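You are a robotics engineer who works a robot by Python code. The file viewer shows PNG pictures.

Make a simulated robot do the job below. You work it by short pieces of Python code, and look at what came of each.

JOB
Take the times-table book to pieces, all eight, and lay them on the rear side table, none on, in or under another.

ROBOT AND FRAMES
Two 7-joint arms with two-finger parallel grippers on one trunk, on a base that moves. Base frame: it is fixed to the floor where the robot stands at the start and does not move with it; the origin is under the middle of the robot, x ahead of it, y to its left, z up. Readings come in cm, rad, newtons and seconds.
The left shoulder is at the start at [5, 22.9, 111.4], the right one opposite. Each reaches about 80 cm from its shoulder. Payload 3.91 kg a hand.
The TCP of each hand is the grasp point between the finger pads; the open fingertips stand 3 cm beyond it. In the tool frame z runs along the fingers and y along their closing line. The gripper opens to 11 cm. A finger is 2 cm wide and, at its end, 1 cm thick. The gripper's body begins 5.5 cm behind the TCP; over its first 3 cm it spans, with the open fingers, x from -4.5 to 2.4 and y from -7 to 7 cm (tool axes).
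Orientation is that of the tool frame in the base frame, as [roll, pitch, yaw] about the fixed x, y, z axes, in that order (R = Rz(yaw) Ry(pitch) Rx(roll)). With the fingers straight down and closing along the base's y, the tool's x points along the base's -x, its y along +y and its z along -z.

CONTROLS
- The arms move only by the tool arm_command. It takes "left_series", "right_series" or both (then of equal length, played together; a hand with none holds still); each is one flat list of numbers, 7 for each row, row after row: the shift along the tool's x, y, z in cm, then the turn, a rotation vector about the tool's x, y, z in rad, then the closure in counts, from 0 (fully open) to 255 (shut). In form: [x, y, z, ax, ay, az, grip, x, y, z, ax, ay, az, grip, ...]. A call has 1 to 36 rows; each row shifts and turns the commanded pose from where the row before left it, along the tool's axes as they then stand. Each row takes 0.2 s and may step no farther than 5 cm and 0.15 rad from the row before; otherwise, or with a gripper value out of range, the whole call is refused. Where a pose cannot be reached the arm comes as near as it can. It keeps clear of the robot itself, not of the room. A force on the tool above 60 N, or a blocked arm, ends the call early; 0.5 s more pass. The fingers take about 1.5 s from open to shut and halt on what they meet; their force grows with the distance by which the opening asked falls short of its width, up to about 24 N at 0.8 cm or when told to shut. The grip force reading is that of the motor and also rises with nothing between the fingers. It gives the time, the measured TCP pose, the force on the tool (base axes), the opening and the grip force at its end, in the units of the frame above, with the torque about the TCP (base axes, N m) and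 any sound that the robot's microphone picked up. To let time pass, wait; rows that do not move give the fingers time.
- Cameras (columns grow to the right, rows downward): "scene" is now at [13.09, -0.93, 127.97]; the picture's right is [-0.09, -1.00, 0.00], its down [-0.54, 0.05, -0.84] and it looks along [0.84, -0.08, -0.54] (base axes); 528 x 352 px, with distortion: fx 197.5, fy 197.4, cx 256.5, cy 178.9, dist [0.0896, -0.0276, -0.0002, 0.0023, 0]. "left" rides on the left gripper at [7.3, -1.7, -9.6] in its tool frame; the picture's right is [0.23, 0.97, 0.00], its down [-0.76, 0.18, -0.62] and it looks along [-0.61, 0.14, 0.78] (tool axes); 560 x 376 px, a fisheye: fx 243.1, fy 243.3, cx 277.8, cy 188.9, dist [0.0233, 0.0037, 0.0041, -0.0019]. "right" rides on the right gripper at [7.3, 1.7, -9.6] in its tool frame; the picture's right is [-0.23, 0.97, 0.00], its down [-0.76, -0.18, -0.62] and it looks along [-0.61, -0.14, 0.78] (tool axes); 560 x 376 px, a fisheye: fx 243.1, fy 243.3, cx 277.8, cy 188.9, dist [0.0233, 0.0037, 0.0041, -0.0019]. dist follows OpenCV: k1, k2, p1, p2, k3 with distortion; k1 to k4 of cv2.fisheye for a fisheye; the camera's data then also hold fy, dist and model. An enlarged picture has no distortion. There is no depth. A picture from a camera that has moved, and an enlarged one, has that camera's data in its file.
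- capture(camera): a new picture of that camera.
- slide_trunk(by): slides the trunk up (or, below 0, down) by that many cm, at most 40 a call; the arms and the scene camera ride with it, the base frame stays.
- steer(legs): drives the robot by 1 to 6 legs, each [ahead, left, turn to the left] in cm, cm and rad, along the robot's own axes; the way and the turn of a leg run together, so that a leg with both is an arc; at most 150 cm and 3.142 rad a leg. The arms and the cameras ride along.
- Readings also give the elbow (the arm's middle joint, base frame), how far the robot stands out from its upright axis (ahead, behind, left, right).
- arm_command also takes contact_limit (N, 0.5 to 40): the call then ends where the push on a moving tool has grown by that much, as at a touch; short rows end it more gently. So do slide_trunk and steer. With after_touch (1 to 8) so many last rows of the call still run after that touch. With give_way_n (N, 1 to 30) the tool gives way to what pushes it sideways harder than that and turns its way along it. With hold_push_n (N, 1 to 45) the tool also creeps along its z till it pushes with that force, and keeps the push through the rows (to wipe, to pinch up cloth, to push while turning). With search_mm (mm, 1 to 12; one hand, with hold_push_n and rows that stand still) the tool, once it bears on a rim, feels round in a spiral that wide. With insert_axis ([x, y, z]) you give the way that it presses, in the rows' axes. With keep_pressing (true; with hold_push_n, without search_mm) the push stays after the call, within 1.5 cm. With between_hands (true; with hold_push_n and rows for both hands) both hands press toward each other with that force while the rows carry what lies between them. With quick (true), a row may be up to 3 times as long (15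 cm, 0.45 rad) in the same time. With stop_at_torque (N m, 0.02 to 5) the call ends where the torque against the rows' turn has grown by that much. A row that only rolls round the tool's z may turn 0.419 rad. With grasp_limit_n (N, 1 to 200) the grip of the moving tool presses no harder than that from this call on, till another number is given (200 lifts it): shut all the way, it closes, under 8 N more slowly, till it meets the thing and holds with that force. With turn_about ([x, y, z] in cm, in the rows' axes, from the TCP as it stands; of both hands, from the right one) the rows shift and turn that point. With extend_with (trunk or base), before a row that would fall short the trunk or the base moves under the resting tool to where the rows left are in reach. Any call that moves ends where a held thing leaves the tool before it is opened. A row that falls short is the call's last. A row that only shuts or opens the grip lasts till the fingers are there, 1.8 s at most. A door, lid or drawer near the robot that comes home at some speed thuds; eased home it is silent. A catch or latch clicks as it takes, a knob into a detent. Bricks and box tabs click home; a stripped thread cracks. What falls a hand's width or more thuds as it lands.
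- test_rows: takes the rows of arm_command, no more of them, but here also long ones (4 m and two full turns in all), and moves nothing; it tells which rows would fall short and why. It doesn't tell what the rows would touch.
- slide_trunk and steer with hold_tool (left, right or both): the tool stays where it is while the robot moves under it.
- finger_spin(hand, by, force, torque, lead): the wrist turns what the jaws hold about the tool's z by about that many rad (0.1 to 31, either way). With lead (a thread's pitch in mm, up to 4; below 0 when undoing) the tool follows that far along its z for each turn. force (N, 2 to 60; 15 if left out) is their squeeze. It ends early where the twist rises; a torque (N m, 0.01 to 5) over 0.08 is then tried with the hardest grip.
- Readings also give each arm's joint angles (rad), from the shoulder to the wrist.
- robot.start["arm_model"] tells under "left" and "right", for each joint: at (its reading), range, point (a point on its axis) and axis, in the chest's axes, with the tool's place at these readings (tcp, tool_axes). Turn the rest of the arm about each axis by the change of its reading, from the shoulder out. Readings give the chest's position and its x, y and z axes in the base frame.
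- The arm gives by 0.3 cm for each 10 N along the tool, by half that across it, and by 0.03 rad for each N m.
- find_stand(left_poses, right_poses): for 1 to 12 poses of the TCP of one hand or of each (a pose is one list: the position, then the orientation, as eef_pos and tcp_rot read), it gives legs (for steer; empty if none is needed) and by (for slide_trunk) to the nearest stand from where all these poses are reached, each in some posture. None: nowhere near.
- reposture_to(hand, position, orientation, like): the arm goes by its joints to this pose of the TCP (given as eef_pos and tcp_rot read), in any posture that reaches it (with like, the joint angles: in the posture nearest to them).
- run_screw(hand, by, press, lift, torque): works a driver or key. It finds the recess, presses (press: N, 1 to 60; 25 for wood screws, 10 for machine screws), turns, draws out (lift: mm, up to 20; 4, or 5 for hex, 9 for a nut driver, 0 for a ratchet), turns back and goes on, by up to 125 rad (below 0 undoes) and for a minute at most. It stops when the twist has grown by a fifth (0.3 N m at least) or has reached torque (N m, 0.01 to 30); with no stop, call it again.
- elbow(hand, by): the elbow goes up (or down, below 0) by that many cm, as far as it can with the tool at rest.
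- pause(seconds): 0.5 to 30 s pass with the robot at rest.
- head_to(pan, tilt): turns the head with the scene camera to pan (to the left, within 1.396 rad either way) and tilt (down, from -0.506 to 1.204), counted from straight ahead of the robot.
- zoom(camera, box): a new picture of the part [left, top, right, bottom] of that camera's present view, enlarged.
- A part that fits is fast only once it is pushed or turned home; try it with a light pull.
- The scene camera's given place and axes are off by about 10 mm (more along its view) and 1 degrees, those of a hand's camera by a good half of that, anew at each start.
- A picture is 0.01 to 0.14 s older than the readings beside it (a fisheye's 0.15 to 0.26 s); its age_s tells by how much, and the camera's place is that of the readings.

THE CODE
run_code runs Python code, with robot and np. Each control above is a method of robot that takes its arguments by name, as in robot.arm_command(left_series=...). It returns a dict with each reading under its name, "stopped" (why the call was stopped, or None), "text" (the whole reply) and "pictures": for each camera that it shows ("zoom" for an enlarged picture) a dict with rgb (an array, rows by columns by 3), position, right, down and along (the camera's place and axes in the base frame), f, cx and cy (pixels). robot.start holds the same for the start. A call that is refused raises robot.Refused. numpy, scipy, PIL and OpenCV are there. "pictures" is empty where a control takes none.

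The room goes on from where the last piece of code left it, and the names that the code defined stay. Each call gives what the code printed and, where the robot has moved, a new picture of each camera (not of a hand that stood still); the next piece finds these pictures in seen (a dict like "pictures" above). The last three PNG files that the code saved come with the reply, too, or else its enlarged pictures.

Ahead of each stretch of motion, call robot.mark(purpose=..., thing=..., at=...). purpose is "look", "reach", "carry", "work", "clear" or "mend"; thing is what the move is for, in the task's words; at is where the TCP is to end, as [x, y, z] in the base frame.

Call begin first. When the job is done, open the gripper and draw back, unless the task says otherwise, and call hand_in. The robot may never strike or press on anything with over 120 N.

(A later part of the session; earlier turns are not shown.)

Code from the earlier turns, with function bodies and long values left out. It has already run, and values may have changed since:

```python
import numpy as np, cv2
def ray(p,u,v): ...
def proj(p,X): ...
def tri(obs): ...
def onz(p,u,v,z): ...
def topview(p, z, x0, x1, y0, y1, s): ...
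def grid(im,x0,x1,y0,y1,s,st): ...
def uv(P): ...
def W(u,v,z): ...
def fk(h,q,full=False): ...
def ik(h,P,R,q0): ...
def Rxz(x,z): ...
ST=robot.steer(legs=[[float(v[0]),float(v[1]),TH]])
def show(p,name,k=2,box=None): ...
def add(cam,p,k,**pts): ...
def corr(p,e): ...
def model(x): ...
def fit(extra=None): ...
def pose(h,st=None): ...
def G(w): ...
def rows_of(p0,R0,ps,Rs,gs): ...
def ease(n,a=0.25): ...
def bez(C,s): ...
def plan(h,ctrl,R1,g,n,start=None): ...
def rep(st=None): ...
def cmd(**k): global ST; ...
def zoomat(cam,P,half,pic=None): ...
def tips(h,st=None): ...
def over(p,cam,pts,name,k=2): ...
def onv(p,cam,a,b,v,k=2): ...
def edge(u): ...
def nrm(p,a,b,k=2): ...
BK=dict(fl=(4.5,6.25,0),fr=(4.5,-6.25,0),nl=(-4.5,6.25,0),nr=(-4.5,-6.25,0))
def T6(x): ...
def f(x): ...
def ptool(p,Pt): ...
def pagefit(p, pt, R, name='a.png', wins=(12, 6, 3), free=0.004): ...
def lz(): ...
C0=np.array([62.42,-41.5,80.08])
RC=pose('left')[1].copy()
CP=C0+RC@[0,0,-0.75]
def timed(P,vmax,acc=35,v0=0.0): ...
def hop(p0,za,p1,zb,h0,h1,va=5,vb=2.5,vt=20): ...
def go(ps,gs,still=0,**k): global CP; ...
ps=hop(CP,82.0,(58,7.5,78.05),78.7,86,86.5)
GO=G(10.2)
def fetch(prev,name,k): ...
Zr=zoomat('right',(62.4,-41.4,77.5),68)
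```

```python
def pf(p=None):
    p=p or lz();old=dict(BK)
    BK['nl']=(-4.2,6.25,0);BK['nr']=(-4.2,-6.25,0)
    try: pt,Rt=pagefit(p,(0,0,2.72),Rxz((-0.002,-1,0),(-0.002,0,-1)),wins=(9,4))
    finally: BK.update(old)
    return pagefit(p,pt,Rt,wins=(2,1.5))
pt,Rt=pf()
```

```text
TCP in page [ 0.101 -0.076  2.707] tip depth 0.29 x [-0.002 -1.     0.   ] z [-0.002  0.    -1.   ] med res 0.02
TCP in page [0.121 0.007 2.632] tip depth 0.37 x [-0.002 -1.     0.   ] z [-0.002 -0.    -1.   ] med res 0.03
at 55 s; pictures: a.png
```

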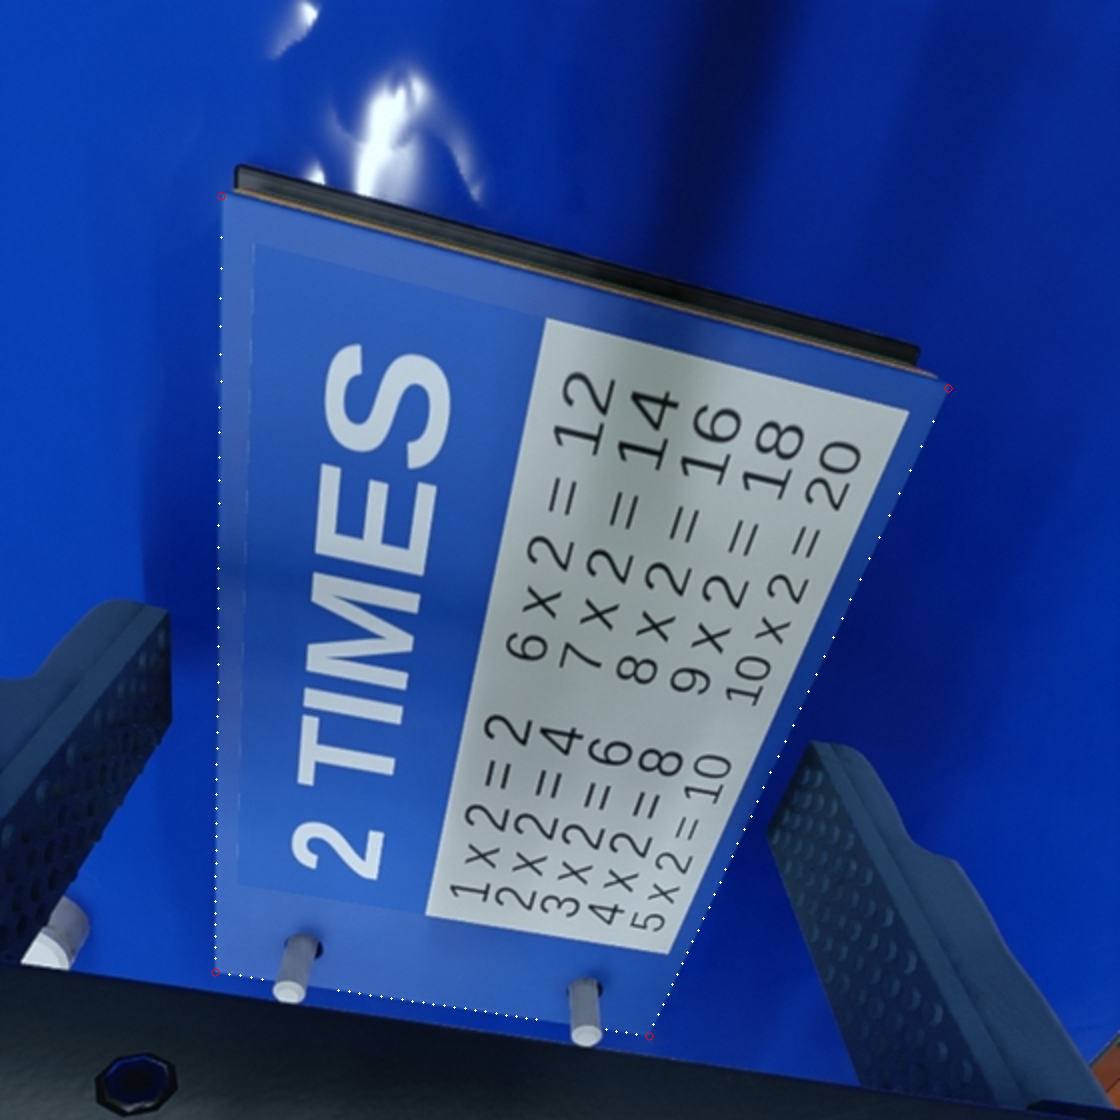

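```python
def grab(pt,name,dest,du=None):
    d=np.array([-(pt[0]-0.04) if du is None else du,0,(3-pt[2])-0.26])
    print('trim',d)
    if abs(d[2])>0.05 or abs(d[0])>0.06: go([CP+d,CP+d],[GO,255])
    else: go([CP],255)
    p2,_=pf()
    if not (0.13<3-p2[2]<0.37 and 8.7<ST['left_grip_width']<9.1): print('CHECK');return p2
    robot.mark(purpose="carry", thing=name+" of the times-table book", at=list(W(*dest)))
    go([CP+[0,0,z] for z in (0.25,0.65,0.9)],255)
    Zr=zoomat('right',(62.4,-41.4,77.5),68);show(Zr,'a.png',1.4)
    return p2
p2=grab(pt,"blue page",(69.5,-8,78.05))
```

```text
trim [-0.081  0.     0.108]
t 56.2 stopped None []
left [ 62.582 -41.584  79.76 ] x [-0.011 -1.     0.001] z [-0.002 -0.001 -1.   ] F [0.894 0.024 0.   ] T [0.044 0.024 0.   ] w 8.89 24.1
right [ 62.342 -56.77   82.18 ] x [0.006 0.526 0.851] z [-0.005  0.851 -0.526] F [-0.133 -0.048  0.5  ] T [-0.001  0.045  0.04 ] w 4.46 0.1
TCP in page [-0.021 -0.05   2.884] tip depth 0.12 x [ 0. -1.  0.] z [-0.003 -0.001 -1.   ] med res 0.03
TCP in page [-0.001  0.034  2.808] tip depth 0.19 x [ 0.    -1.     0.001] z [-0.002 -0.001 -1.   ] med res 0.03
t 57.1 stopped None []
left [ 62.422 -41.454  80.8  ] x [-0.011 -1.     0.003] z [-0.002 -0.003 -1.   ] F [ 0.32 -0.26  0.1 ] T [-0.027 -0.01  -0.02 ] w 8.89 24.0
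right [ 62.342 -56.77   82.18 ] x [0.006 0.526 0.851] z [-0.005  0.851 -0.526] F [ 0.767 -0.248 -0.2  ] T [-0.005  0.036 -0.01 ] w 4.46 0.1
at 57 s; pictures: scene, left, a.png
```

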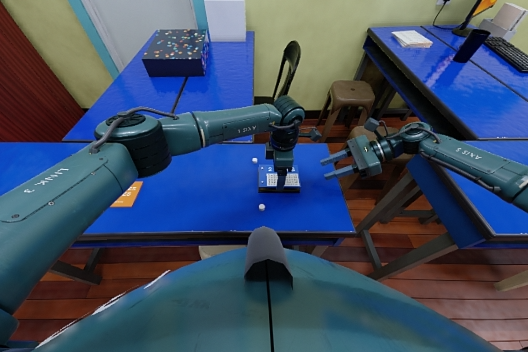

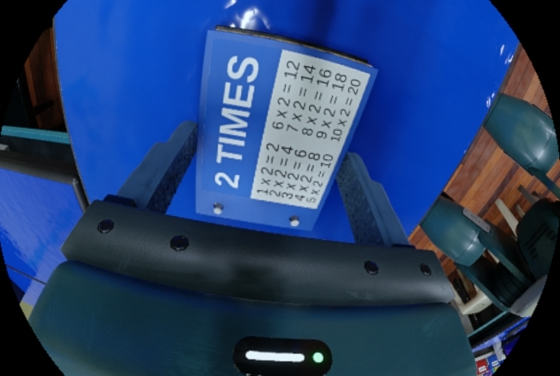

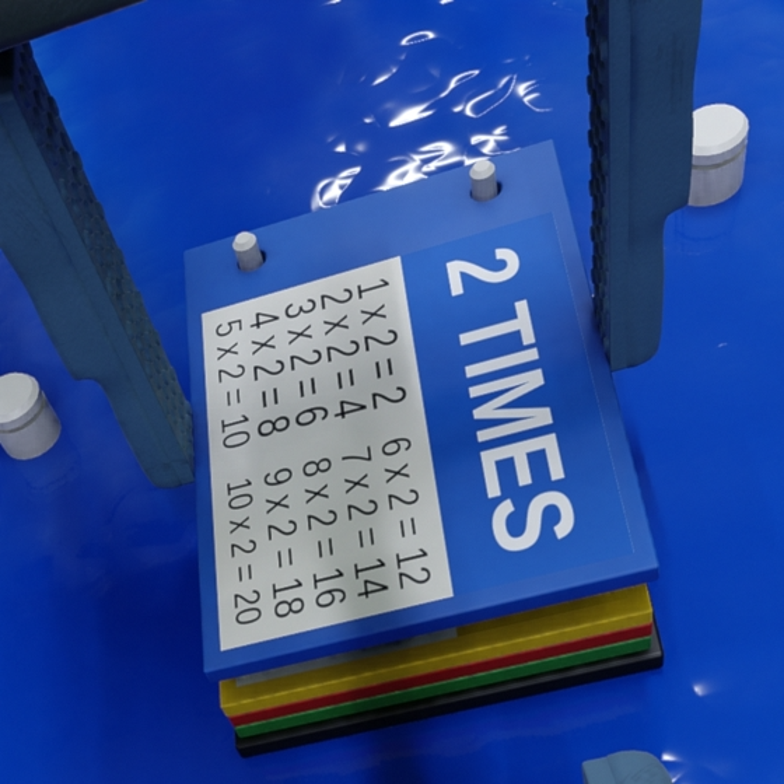

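```python
def lay(u,v):
    p3,_=pf();d=3-p3[2]
    if not 0.13<d<0.39: print('CHECK');return
    go(hop(CP,82.6,(u,v,78.06+0.28-d),78.8,86,86.5),255,still=2)
lay(69.5,-8)
Zs=zoomat('scene',(66,-8,76),35);show(Zs,'a.png',1.5)
```

```text
TCP in page [-0.02  -0.053  2.888] tip depth 0.11 x [ 0.    -1.     0.001] z [-0.002 -0.001 -1.   ] med res 0.02
TCP in page [0.    0.033 2.812] tip depth 0.19 x [-0.    -1.     0.002] z [-0.002 -0.002 -1.   ] med res 0.02
t 60.6 stopped None []
left [69.379 -7.917 78.09 ] x [-0.011 -1.     0.001] z [-0.002 -0.001 -1.   ] F [ 0.405 -0.079 -0.8  ] T [ 0.045 -0.021  0.02 ] w 8.89 23.5
right [ 62.351 -56.774  82.18 ] x [0.006 0.526 0.851] z [-0.005  0.851 -0.526] F [-0.345 -0.501 -0.2  ] T [ 0.022  0.023 -0.01 ] w 4.46 0.0
mean [0.34, -0.1, -0.12]
at 61 s; pictures: scene, left, a.png
```

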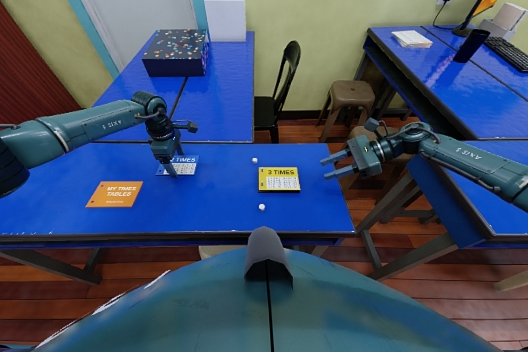

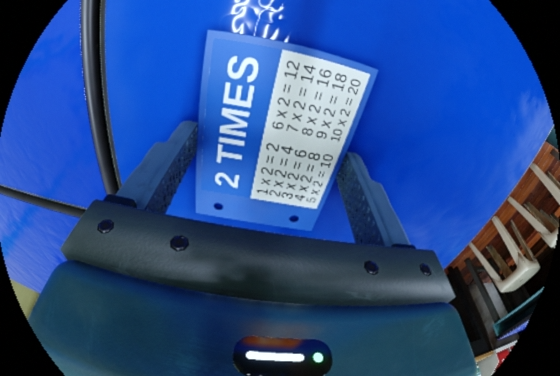

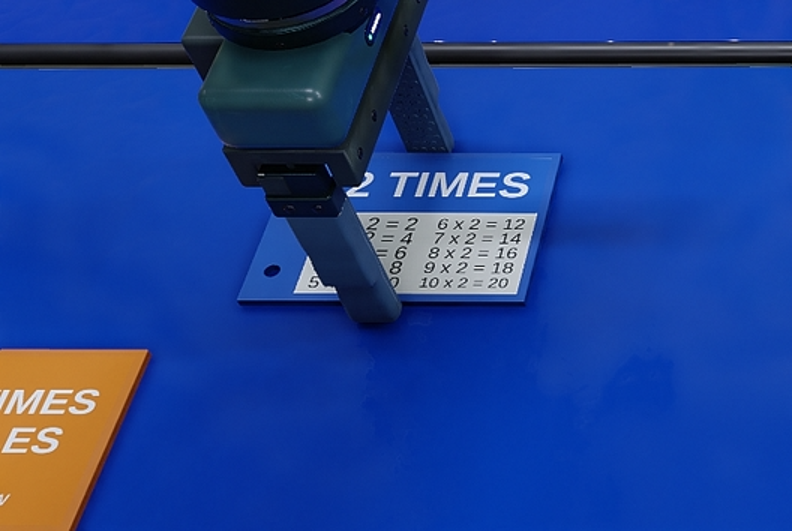

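```python
C0=C0+[-0.06,0,0.06]
pagefit0=pagefit
def fetch(prev,name,k):
    robot.mark(purpose="clear", thing=prev+" of the times-table book", at=list(W(*(CP+[0,0,1.5]))))
    go([CP],GO)
    tg=C0-[0,0,0.4*k]
    robot.mark(purpose="reach", thing=name+" of the times-table book", at=list(W(*tg)))
    go(hop(CP,79.2,tg,81.0,85,86,va=10,vb=5,vt=22),GO,still=2)
    return pf()
def pf(p=None):
    p=p or lz();old=dict(BK)
    BK['nl']=(-4.15,6.25,0);BK['nr']=(-4.15,-6.25,0)
    try: pt,Rt=pagefit(p,(0,0,2.72),Rxz((-0.002,-1,0),(-0.002,0,-1)),wins=(9,4))
    finally: BK.update(old)
    return pagefit(p,pt,Rt,wins=(2,1.5))
pt,Rt=fetch("blue page","yellow page",2)
```

```text
t 61.4 stopped None []
left [69.472 -7.861 78.29 ] x [-0.013 -1.     0.001] z [ 0.001 -0.001 -1.   ] F [-0.079 -0.405  0.3  ] T [0.004 0.009 0.   ] w 10.23 0.1
right [ 62.342 -56.77   82.18 ] x [0.006 0.526 0.851] z [-0.005  0.851 -0.526] F [-0.266 -0.097 -0.2  ] T [ 0.022  0.001 -0.01 ] w 4.46 0.1
mean [0.05, -0.16, -0.07]
t 64.7 stopped None []
left [ 62.366 -41.527  79.29 ] x [-0.013 -1.     0.001] z [ 0.001 -0.001 -1.   ] F [ 0.103 -0.489 -0.1  ] T [-0.018  0.008 -0.02 ] w 10.23 0.0
right [ 62.342 -56.77   82.18 ] x [0.006 0.526 0.851] z [-0.005  0.851 -0.526] F [-0.368  0.393 -0.3  ] T [ 0.018 -0.008 -0.01 ] w 4.46 0.0
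mean [0.18, 0.16, -0.27]
TCP in page [ 0.002 -0.048  2.643] tip depth 0.36 x [ 0.001 -1.     0.   ] z [-0.002 -0.    -1.   ] med res 0.02
TCP in page [ 0.01  -0.02   2.614] tip depth 0.39 x [ 0.001 -1.    -0.   ] z [-0.002  0.    -1.   ] med res 0.00
at 65 s; pictures: scene, left, a.png
```

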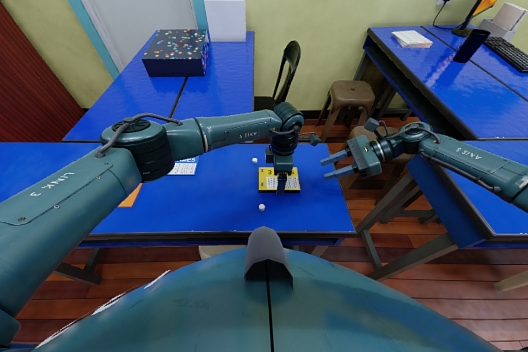

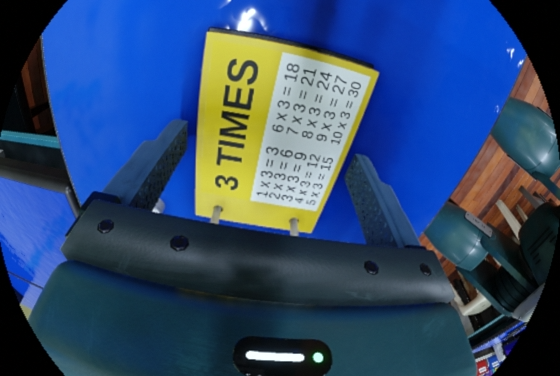

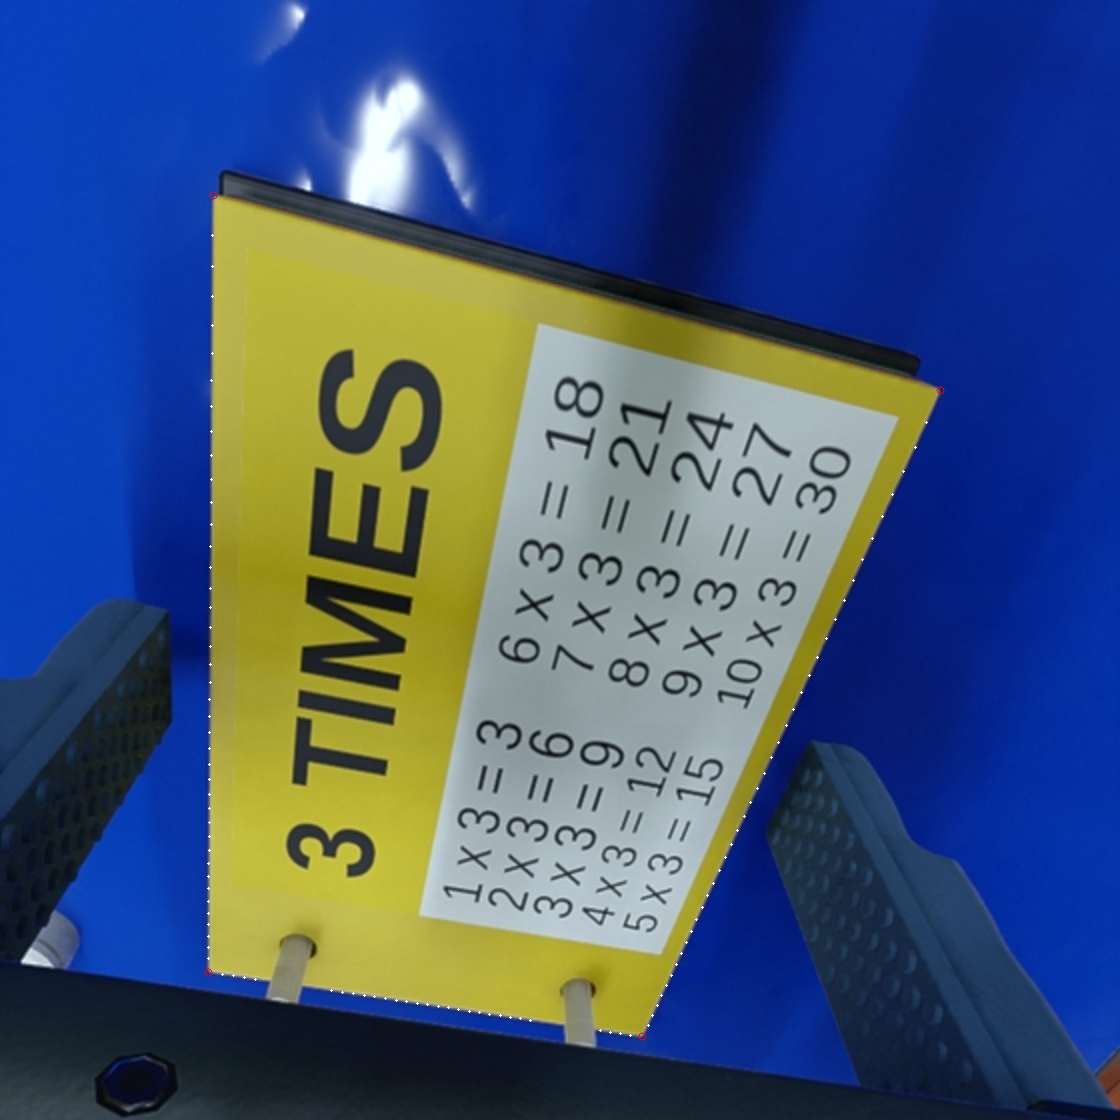

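```python
p2=grab(pt+[0,0,0.03],"yellow page",(54.5,-8,78.05))
```

```text
trim [0.03  0.    0.096]
t 65.9 stopped None []
left [ 62.53  -41.505  79.33 ] x [-0.011 -1.     0.001] z [-0.002 -0.001 -1.   ] F [-0.441 -0.235  0.3  ] T [ 0.008  0.018 -0.01 ] w 8.89 24.0
right [ 62.342 -56.77   82.18 ] x [0.006 0.526 0.851] z [-0.005  0.851 -0.526] F [ 0.374 -0.616  0.6  ] T [-0.005  0.013 -0.01 ] w 4.46 0.1
TCP in page [-0.019 -0.065  2.768] tip depth 0.23 x [-0.001 -1.    -0.   ] z [-0.002  0.    -1.   ] med res 0.07
TCP in page [-0.01  -0.037  2.743] tip depth 0.26 x [-0.002 -1.    -0.   ] z [-0.002  0.    -1.   ] med res 0.01
t 66.8 stopped None []
left [ 62.465 -41.551  80.46 ] x [-0.011 -1.     0.001] z [ 0.001 -0.001 -1.   ] F [ 0.266  0.097 -0.8  ] T [ 0.009 -0.004  0.01 ] w 8.89 24.0
right [ 62.342 -56.77   82.18 ] x [0.006 0.526 0.851] z [-0.005  0.851 -0.526] F [-0.272  0.127  0.9  ] T [-0.022 -0.001  0.01 ] w 4.46 0.1
at 67 s; pictures: scene, left, a.png
```

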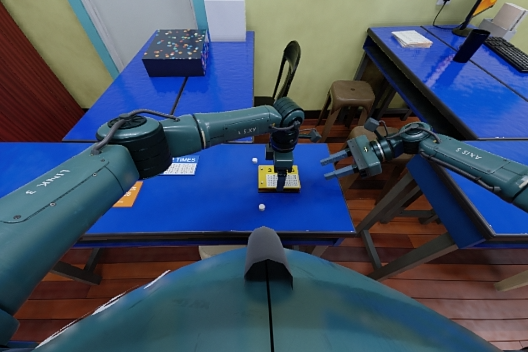

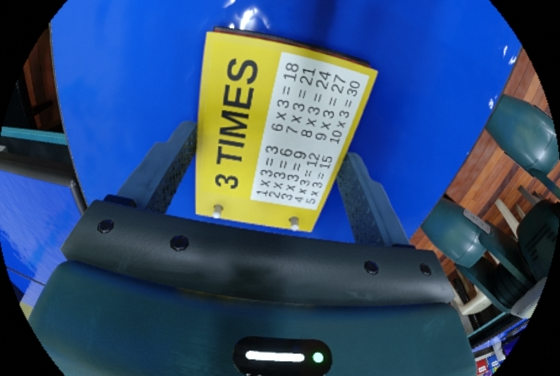

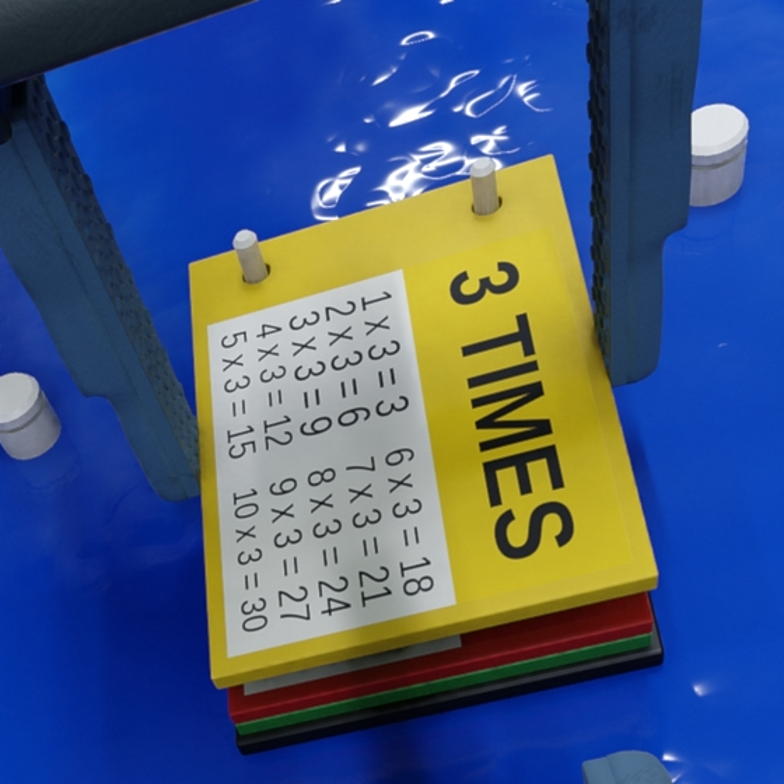

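```python
lay(54.5,-8)
Zs=zoomat('scene',(62,-20,76),80);show(Zs,'b.png',1.5)
if ST['stopped'] is None and abs(pose('left')[0][2]-78.1)<0.3 and ST['left_grip_width']>8.7:
    C0=C0+[0.02,0,0.08]
    pt,Rt=fetch("yellow page","red page",3)
```

```text
TCP in page [-0.02  -0.068  2.769] tip depth 0.23 x [-0.002 -1.    -0.   ] z [-0.002  0.    -1.   ] med res 0.06
TCP in page [-0.01  -0.039  2.743] tip depth 0.26 x [-0.002 -1.    -0.   ] z [-0.002  0.    -1.   ] med res 0.03
t 70.5 stopped None []
left [54.537 -8.147 78.13 ] x [-0.011 -1.     0.001] z [ 0.001 -0.001 -1.   ] F [0.266 0.097 0.3  ] T [-0.004 -0.009  0.   ] w 8.89 24.3
right [ 62.351 -56.774  82.19 ] x [0.006 0.526 0.851] z [-0.005  0.851 -0.526] F [-0.091  0.042  0.9  ] T [ 0.05  -0.012  0.01 ] w 4.46 0.0
mean [-0.12, -0.35, -0.6]
t 71.1 stopped None []
left [54.538 -8.169 78.13 ] x [-0.011 -1.     0.001] z [ 0.001 -0.001 -1.   ] F [-0.218 -0.229  0.4  ] T [-0.022 -0.023 -0.01 ] w 10.2 0.0
right [ 62.342 -56.77   82.18 ] x [0.006 0.526 0.851] z [-0.005  0.851 -0.526] F [0.816 1.274 1.2  ] T [ 0.    0.   -0.01] w 4.46 0.0
mean [-0.48, 0.03, 0.01]
t 74.4 stopped None []
left [ 62.605 -41.44   79.01 ] x [-0.011 -1.     0.001] z [ 0.001 -0.001 -1.   ] F [-0.622 -0.151  0.1  ] T [-0.013 -0.005  0.   ] w 10.2 0.1
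right [ 62.338 -56.779  82.18 ] x [0.006 0.526 0.851] z [-0.005  0.851 -0.526] F [-0.55   0.477 -0.5  ] T [-0.019  0.031  0.01 ] w 4.46 0.2
mean [0.36, -0.12, 0.07]
TCP in page [0.015 0.01  2.776] tip depth 0.22 x [ 0.001 -1.    -0.002] z [-0.002  0.002 -1.   ] med res 0.02
TCP in page [0.02  0.028 2.756] tip depth 0.24 x [ 0.    -1.    -0.002] z [-0.002  0.002 -1.   ] med res 0.01
at 74 s; pictures: scene, left, b.png, a.png
```

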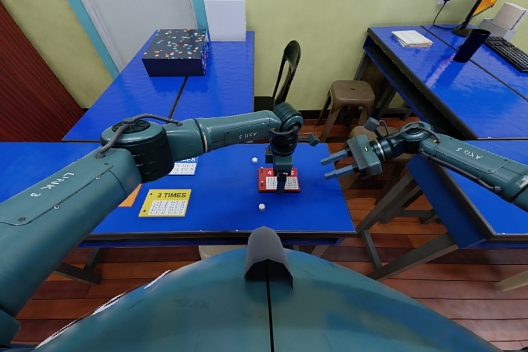

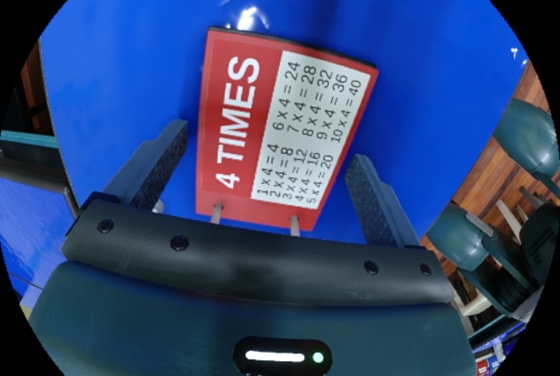

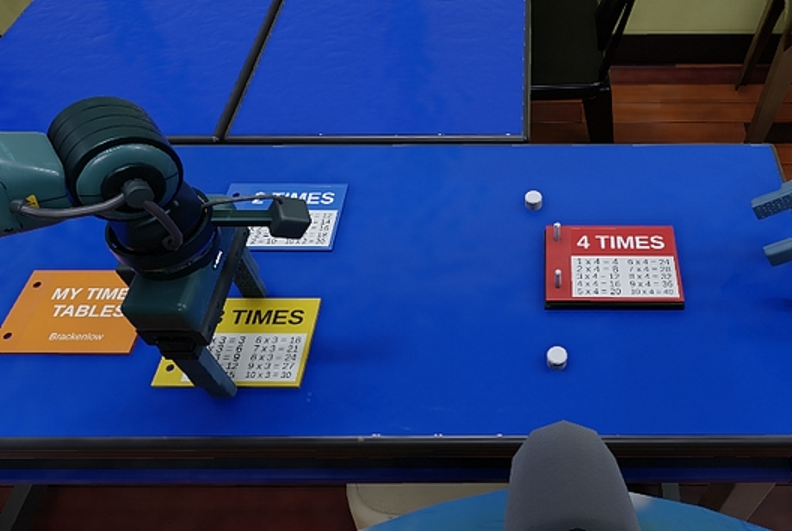

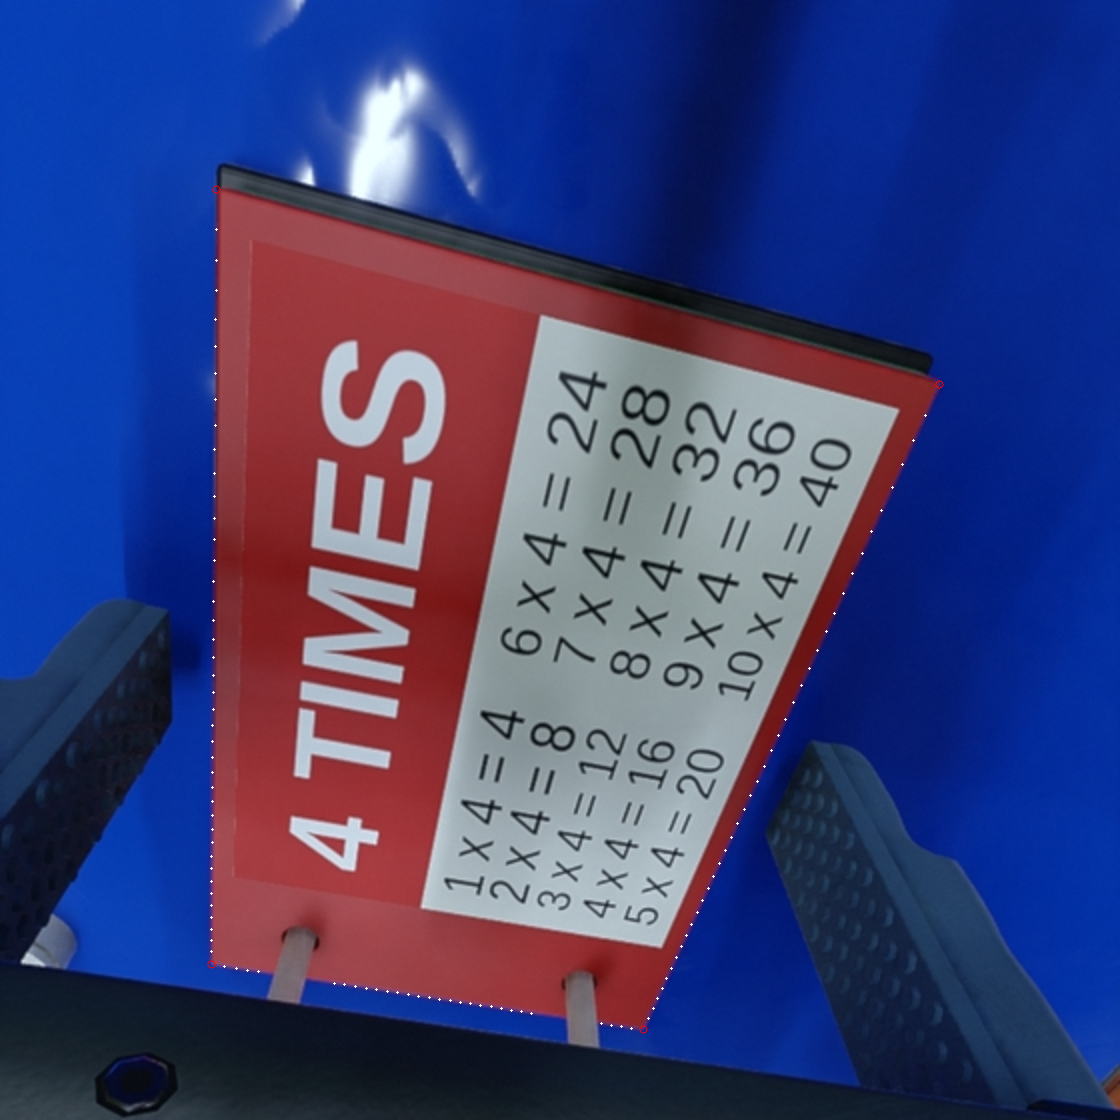

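```python
p2=grab(pt,"red page",(69.5,-23.5,78.05))
```

```text
trim [ 0.02   0.    -0.016]
t 75.5 stopped None []
left [ 62.622 -41.404  79.   ] x [-0.011 -1.     0.001] z [ 0.001 -0.001 -1.   ] F [-0.562 -0.731  0.3  ] T [-0.013 -0.005 -0.02 ] w 8.9 23.6
right [ 62.342 -56.77   82.18 ] x [0.006 0.526 0.851] z [-0.005  0.851 -0.526] F [-0.9  0.2 -0.2] T [-0.018  0.008  0.   ] w 4.46 0.1
mean [0.25, 0.12, 0.15]
TCP in page [-0.016  0.021  2.77 ] tip depth 0.23 x [ 0.001 -1.    -0.   ] z [-0.002  0.    -1.   ] med res 0.05
TCP in page [-0.01   0.039  2.751] tip depth 0.25 x [ 0.001 -1.    -0.001] z [-0.002  0.001 -1.   ] med res 0.01
t 76.4 stopped None []
left [ 62.498 -41.456  80.   ] x [-0.011 -1.     0.001] z [ 0.001 -0.001 -1.   ] F [-1.287 -0.392  0.4  ] T [-0.001  0.022 -0.02 ] w 8.9 23.5
right [ 62.342 -56.77   82.18 ] x [0.006 0.526 0.851] z [-0.005  0.851 -0.526] F [ 0.677 -0.206  0.2  ] T [-0.031  0.004 -0.01 ] w 4.46 0.0
at 76 s; pictures: scene, left, a.png
```

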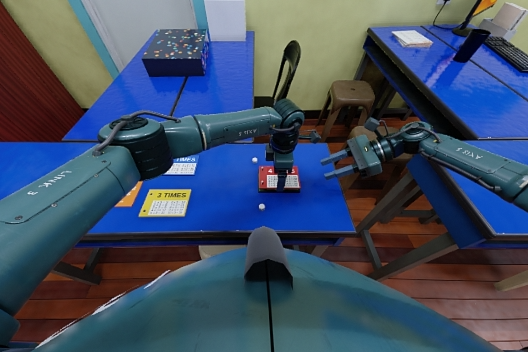

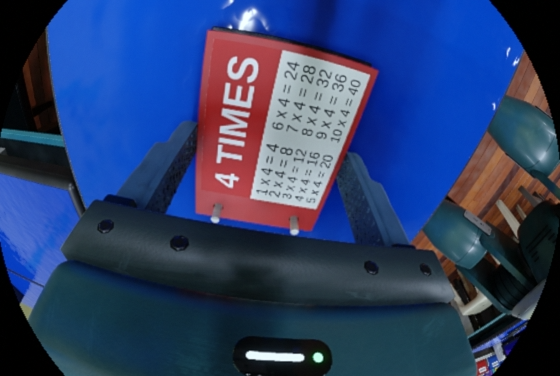

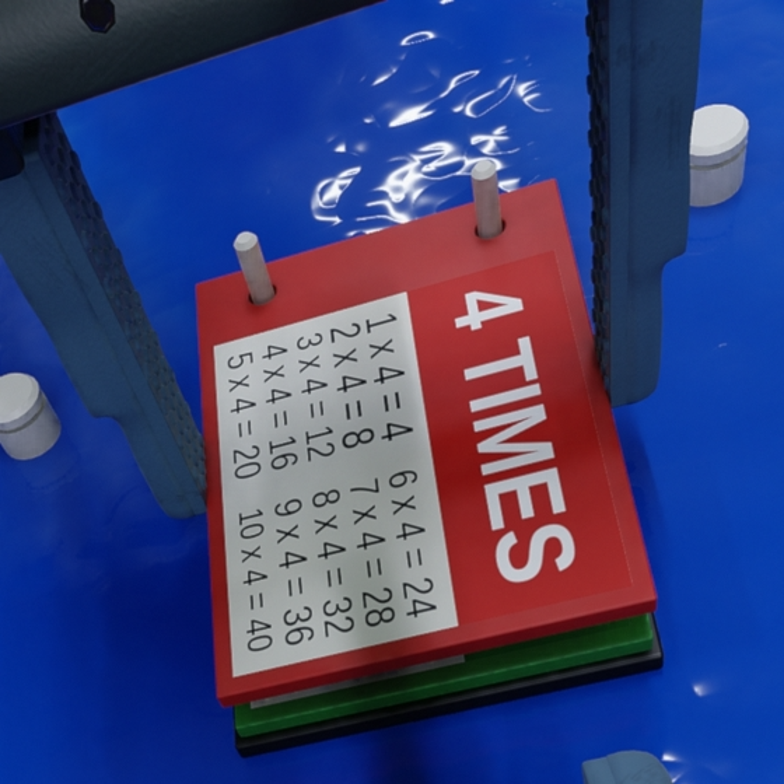

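```python
def lay(u,v):
    p3,_=pf();d=3-p3[2]
    if not 0.13<d<0.39: print('CHECK');return
    go(hop(CP,82.6,(u,v,78.0+0.28-d),78.8,86,86.5),255,still=2)
lay(69.5,-23.5)
Zs=zoomat('scene',(62,-20,76),80);show(Zs,'b.png',1.5)
if ST['stopped'] is None and abs(pose('left')[0][2]-78.1)<0.3 and ST['left_grip_width']>8.7:
    pt,Rt=fetch("red page","green page",4)
```

```text
TCP in page [-0.017  0.016  2.771] tip depth 0.23 x [ 0.001 -1.    -0.001] z [-0.002  0.001 -1.   ] med res 0.03
TCP in page [-0.01   0.038  2.751] tip depth 0.25 x [ 0.001 -1.    -0.001] z [-0.002  0.001 -1.   ] med res 0.01
t 79.5 stopped None []
left [ 69.627 -23.407  78.12 ] x [-0.013 -1.     0.001] z [ 0.001 -0.001 -1.   ] F [ 0.725 -0.339  0.   ] T [-0.009  0.004  0.01 ] w 8.9 24.6
right [ 62.351 -56.774  82.18 ] x [0.006 0.526 0.851] z [-0.005  0.851 -0.526] F [-0.339 -0.725 -0.1  ] T [ 0.013  0.027 -0.01 ] w 4.46 0.0
mean [0.28, -0.04, -0.1]
t 80.1 stopped None []
left [ 69.627 -23.407  78.12 ] x [-0.013 -1.     0.001] z [ 0.001 -0.001 -1.   ] F [-0.333 -0.948  0.9  ] T [ 0.005 -0.013 -0.02 ] w 10.2 0.0
right [ 62.342 -56.77   82.18 ] x [0.006 0.526 0.851] z [-0.005  0.851 -0.526] F [ 0.229 -0.218 -0.5  ] T [ 0.001 -0.022 -0.04 ] w 4.46 0.0
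mean [0.02, 0.17, 0.12]
t 82.8 stopped None []
left [ 62.406 -41.535  78.8  ] x [-0.012 -1.     0.002] z [ 0.001 -0.002 -1.   ] F [ 0.767 -0.248 -0.1  ] T [-0.008 -0.018  0.01 ] w 10.2 0.2
right [ 62.338 -56.779  82.18 ] x [0.006 0.526 0.851] z [-0.005  0.851 -0.526] F [-0.127 -0.272 -0.1  ] T [0.034 0.05  0.01 ] w 4.46 0.1
mean [-0.5, 0.15, -0.11]
TCP in page [-0.081  0.004  2.959] tip depth 0.04 x [-0.003 -1.    -0.017] z [ 0.002  0.017 -1.   ] med res 0.09
TCP in page [-0.076  0.025  2.942] tip depth 0.06 x [-0.003 -1.    -0.017] z [ 0.002  0.017 -1.   ] med res 0.03
at 83 s; pictures: scene, left, b.png, a.png
```

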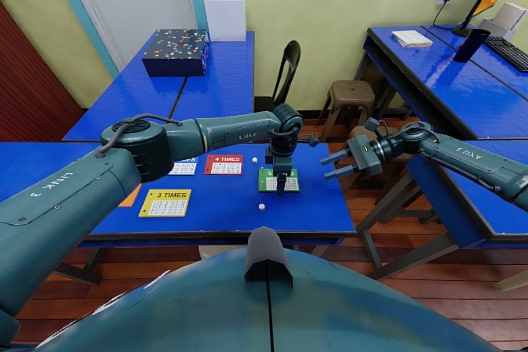

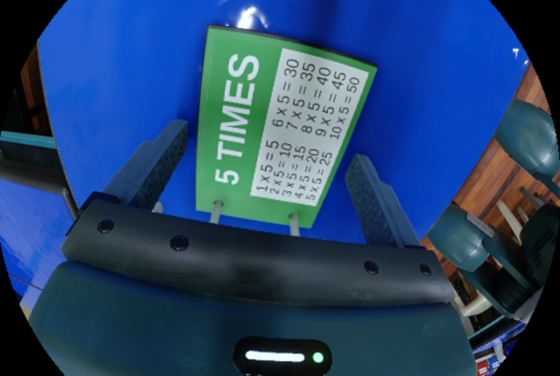

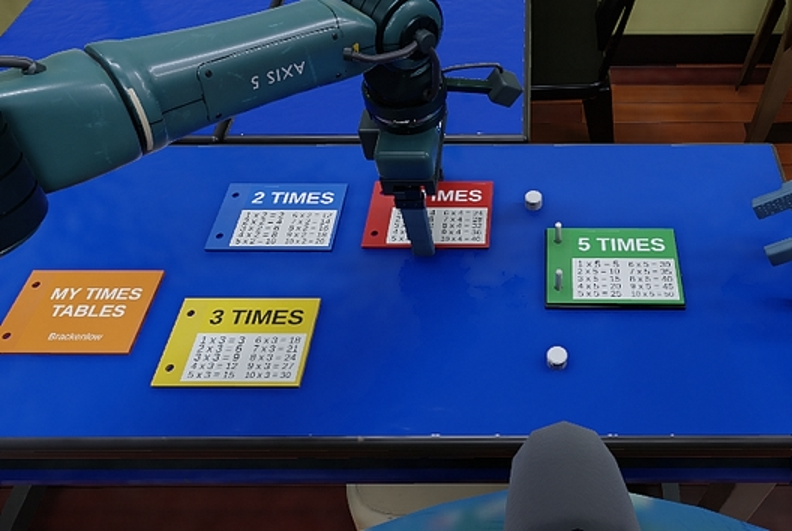

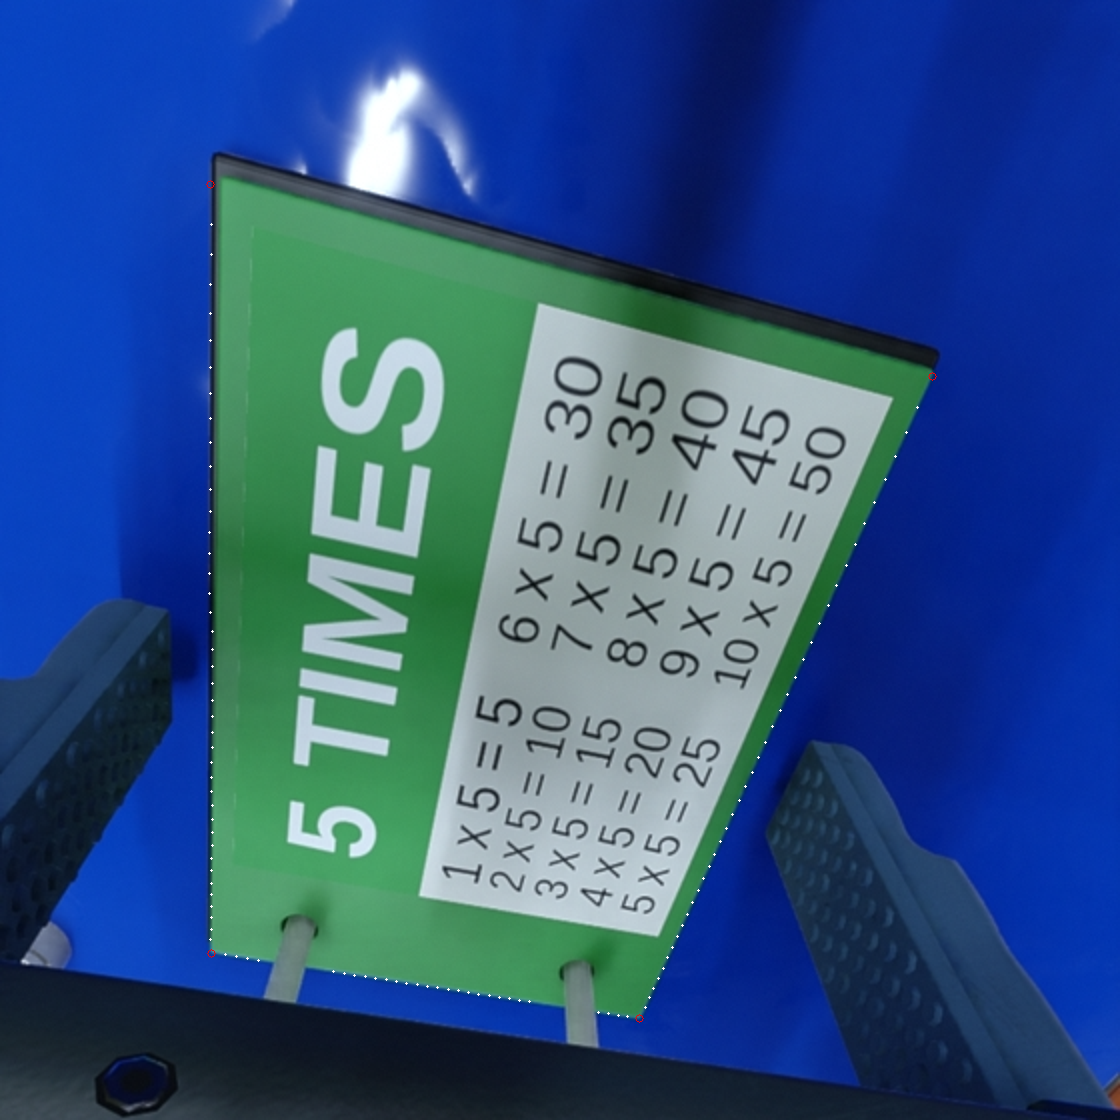

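```python
def pf(p=None):
    p=dict(p or lz());im=p['rgb'].copy();im[...,0]=0;im[...,2]=0;p['rgb']=im;old=dict(BK)
    BK['nl']=(-4.15,6.25,0);BK['nr']=(-4.15,-6.25,0)
    try: pt,Rt=pagefit(p,(0,0.1,2.9),Rxz((-0.002,-1,0),(-0.002,0,-1)),wins=(6,3),free=0.001)
    finally: BK.update(old)
    return pagefit(p,pt,Rt,wins=(2,1.5),free=0.001)
pt,Rt=pf()
```

```text
TCP in page [-0.048  0.067  3.001] tip depth -0.00 x [ 0.001 -1.    -0.006] z [-0.002  0.006 -1.   ] med res 0.08
TCP in page [-0.042  0.097  2.97 ] tip depth 0.03 x [ 0.001 -1.    -0.006] z [-0.002  0.006 -1.   ] med res 0.02
at 83 s; pictures: a.png
```

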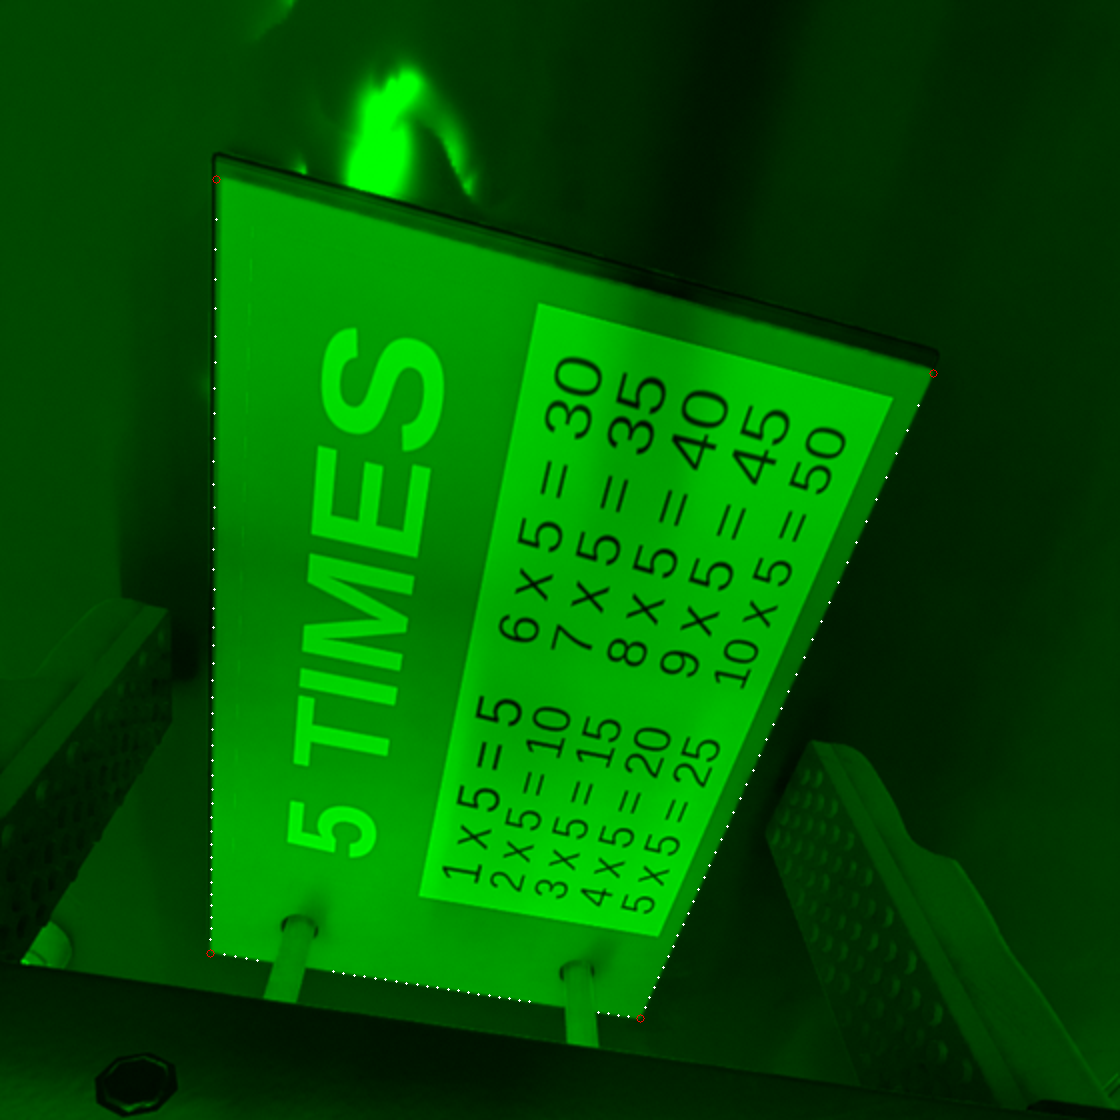

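```python
def pf(p=None):
    p=dict(p or lz());im=p['rgb'].copy();im[...,0]=0;im[...,2]=0;p['rgb']=im;old=dict(BK)
    BK['nl']=(-4.15,6.25,0);BK['nr']=(-4.15,-6.25,0)
    try: pt,Rt=pagefit(p,(0,0.05,2.76),Rxz((-0.002,-1,0),(-0.002,0,-1)),wins=(8,3),free=0.001)
    finally: BK.update(old)
    return pagefit(p,pt,Rt,wins=(2,1.5),free=0.001)
go([CP+[0.04,-0.03,-0.2]],GO,still=1)
pt,Rt=pf()
if 0.17<3-pt[2]<0.34:
    p2=grab(np.array([0.04,0,2.74]),"green page",(54.5,-23.5,78.05))
```

```text
t 83.4 stopped None []
left [ 62.613 -41.565  78.69 ] x [-0.012 -1.     0.002] z [-0.001 -0.002 -1.   ] F [ 0.792  0.513 -0.4  ] T [-0.018  0.008 -0.02 ] w 10.2 0.1
right [ 62.338 -56.779  82.18 ] x [0.006 0.525 0.851] z [-0.007  0.851 -0.525] F [ 0.858 -0.29   0.8  ] T [ 0.014 -0.018 -0.05 ] w 4.46 0.0
TCP in page [0.026 0.078 2.807] tip depth 0.19 x [ 0.001 -1.    -0.   ] z [-0.002  0.    -1.   ] med res 0.10
TCP in page [0.03  0.062 2.785] tip depth 0.21 x [ 0.001 -1.    -0.005] z [-0.002  0.005 -1.   ] med res 0.05
trim [-0.  0. -0.]
t 84.4 stopped None []
left [ 62.599 -41.57   78.68 ] x [-0.012 -1.     0.002] z [-0.003 -0.002 -1.   ] F [0.254 0.544 0.1  ] T [ 0.024 -0.044 -0.03 ] w 8.88 23.7
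right [ 62.342 -56.77   82.18 ] x [0.006 0.526 0.851] z [-0.005  0.851 -0.526] F [-0.634  0.296 -0.4  ] T [-0.032  0.026  0.02 ] w 4.46 0.1
mean [0.23, -0.07, -0.17]
TCP in page [-0.011 -0.058  2.805] tip depth 0.19 x [ 0. -1. -0.] z [-0.002  0.    -1.   ] med res 0.02
TCP in page [-0.005 -0.034  2.783] tip depth 0.22 x [ 0. -1. -0.] z [-0.002  0.    -1.   ] med res 0.01
t 85.4 stopped None []
left [ 62.58  -41.517  79.4  ] x [-0.012 -1.     0.002] z [-0.003 -0.002 -1.   ] F [-0.115 -0.719  0.5  ] T [-0.013 -0.005  0.03 ] w 8.88 24.1
right [ 62.342 -56.77   82.18 ] x [0.006 0.526 0.851] z [-0.005  0.851 -0.526] F [-0.761  0.024 -0.8  ] T [-0.004 -0.009 -0.03 ] w 4.46 0.0
at 85 s; pictures: scene, left, a.png
```

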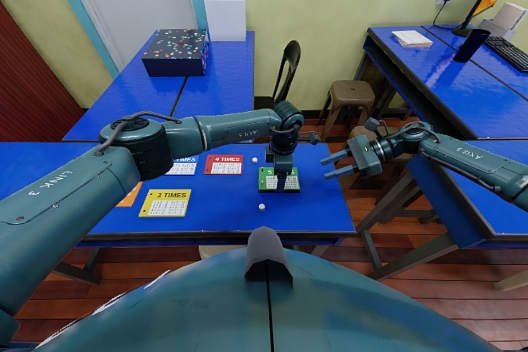

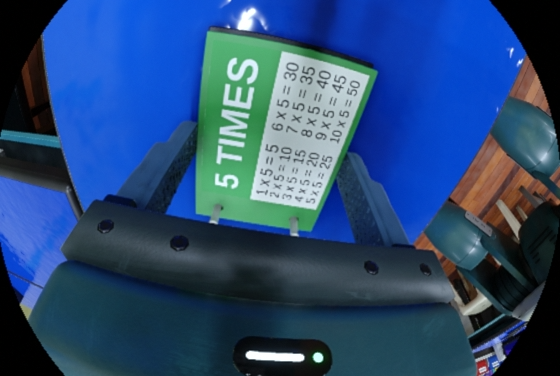

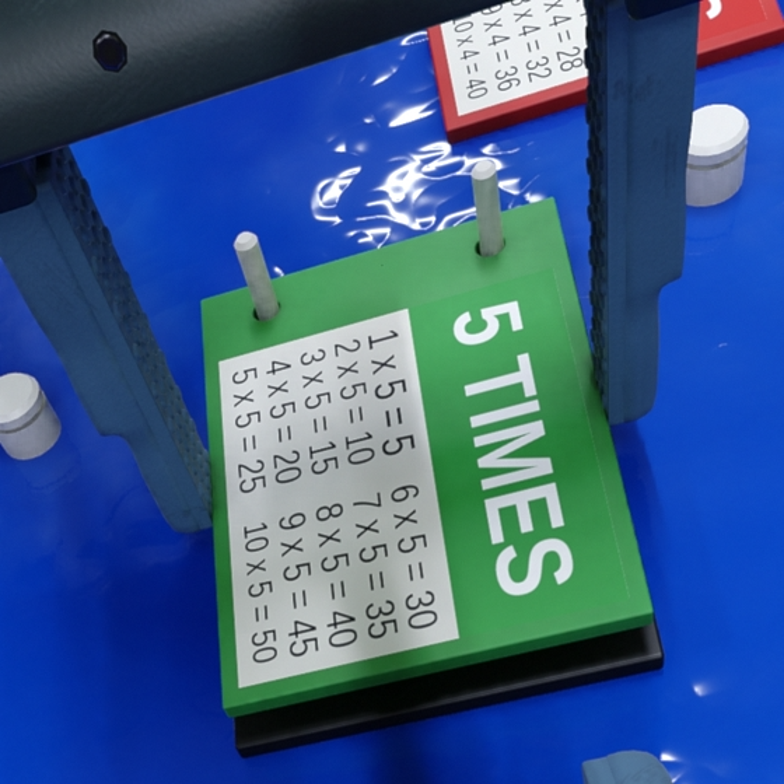

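```python
lay(54.5,-23.5)
Zs=zoomat('scene',(62,-20,76),85);show(Zs,'a.png',1.5)
Zr=zoomat('right',(62.4,-40,76),75);show(Zr,'b.png',1.4)
```

```text
TCP in page [-0.014 -0.046  2.795] tip depth 0.21 x [-0.001 -1.    -0.   ] z [-0.002  0.    -1.   ] med res 0.03
TCP in page [-0.007 -0.025  2.774] tip depth 0.23 x [-0. -1. -0.] z [-0.002  0.    -1.   ] med res 0.03
t 88.7 stopped None []
left [ 54.68  -23.578  78.25 ] x [-0.012 -1.     0.002] z [-0.003 -0.002 -1.   ] F [-0.29  -0.858 -0.6  ] T [ 0.014 -0.04  -0.02 ] w 8.88 24.3
right [ 62.351 -56.774  82.19 ] x [0.006 0.526 0.851] z [-0.005  0.851 -0.526] F [ 0.114 -0.936  0.1  ] T [-0.018  0.008  0.02 ] w 4.46 0.1
mean [-0.29, 0.52, -0.43]
at 89 s; pictures: scene, left, a.png, b.png
```

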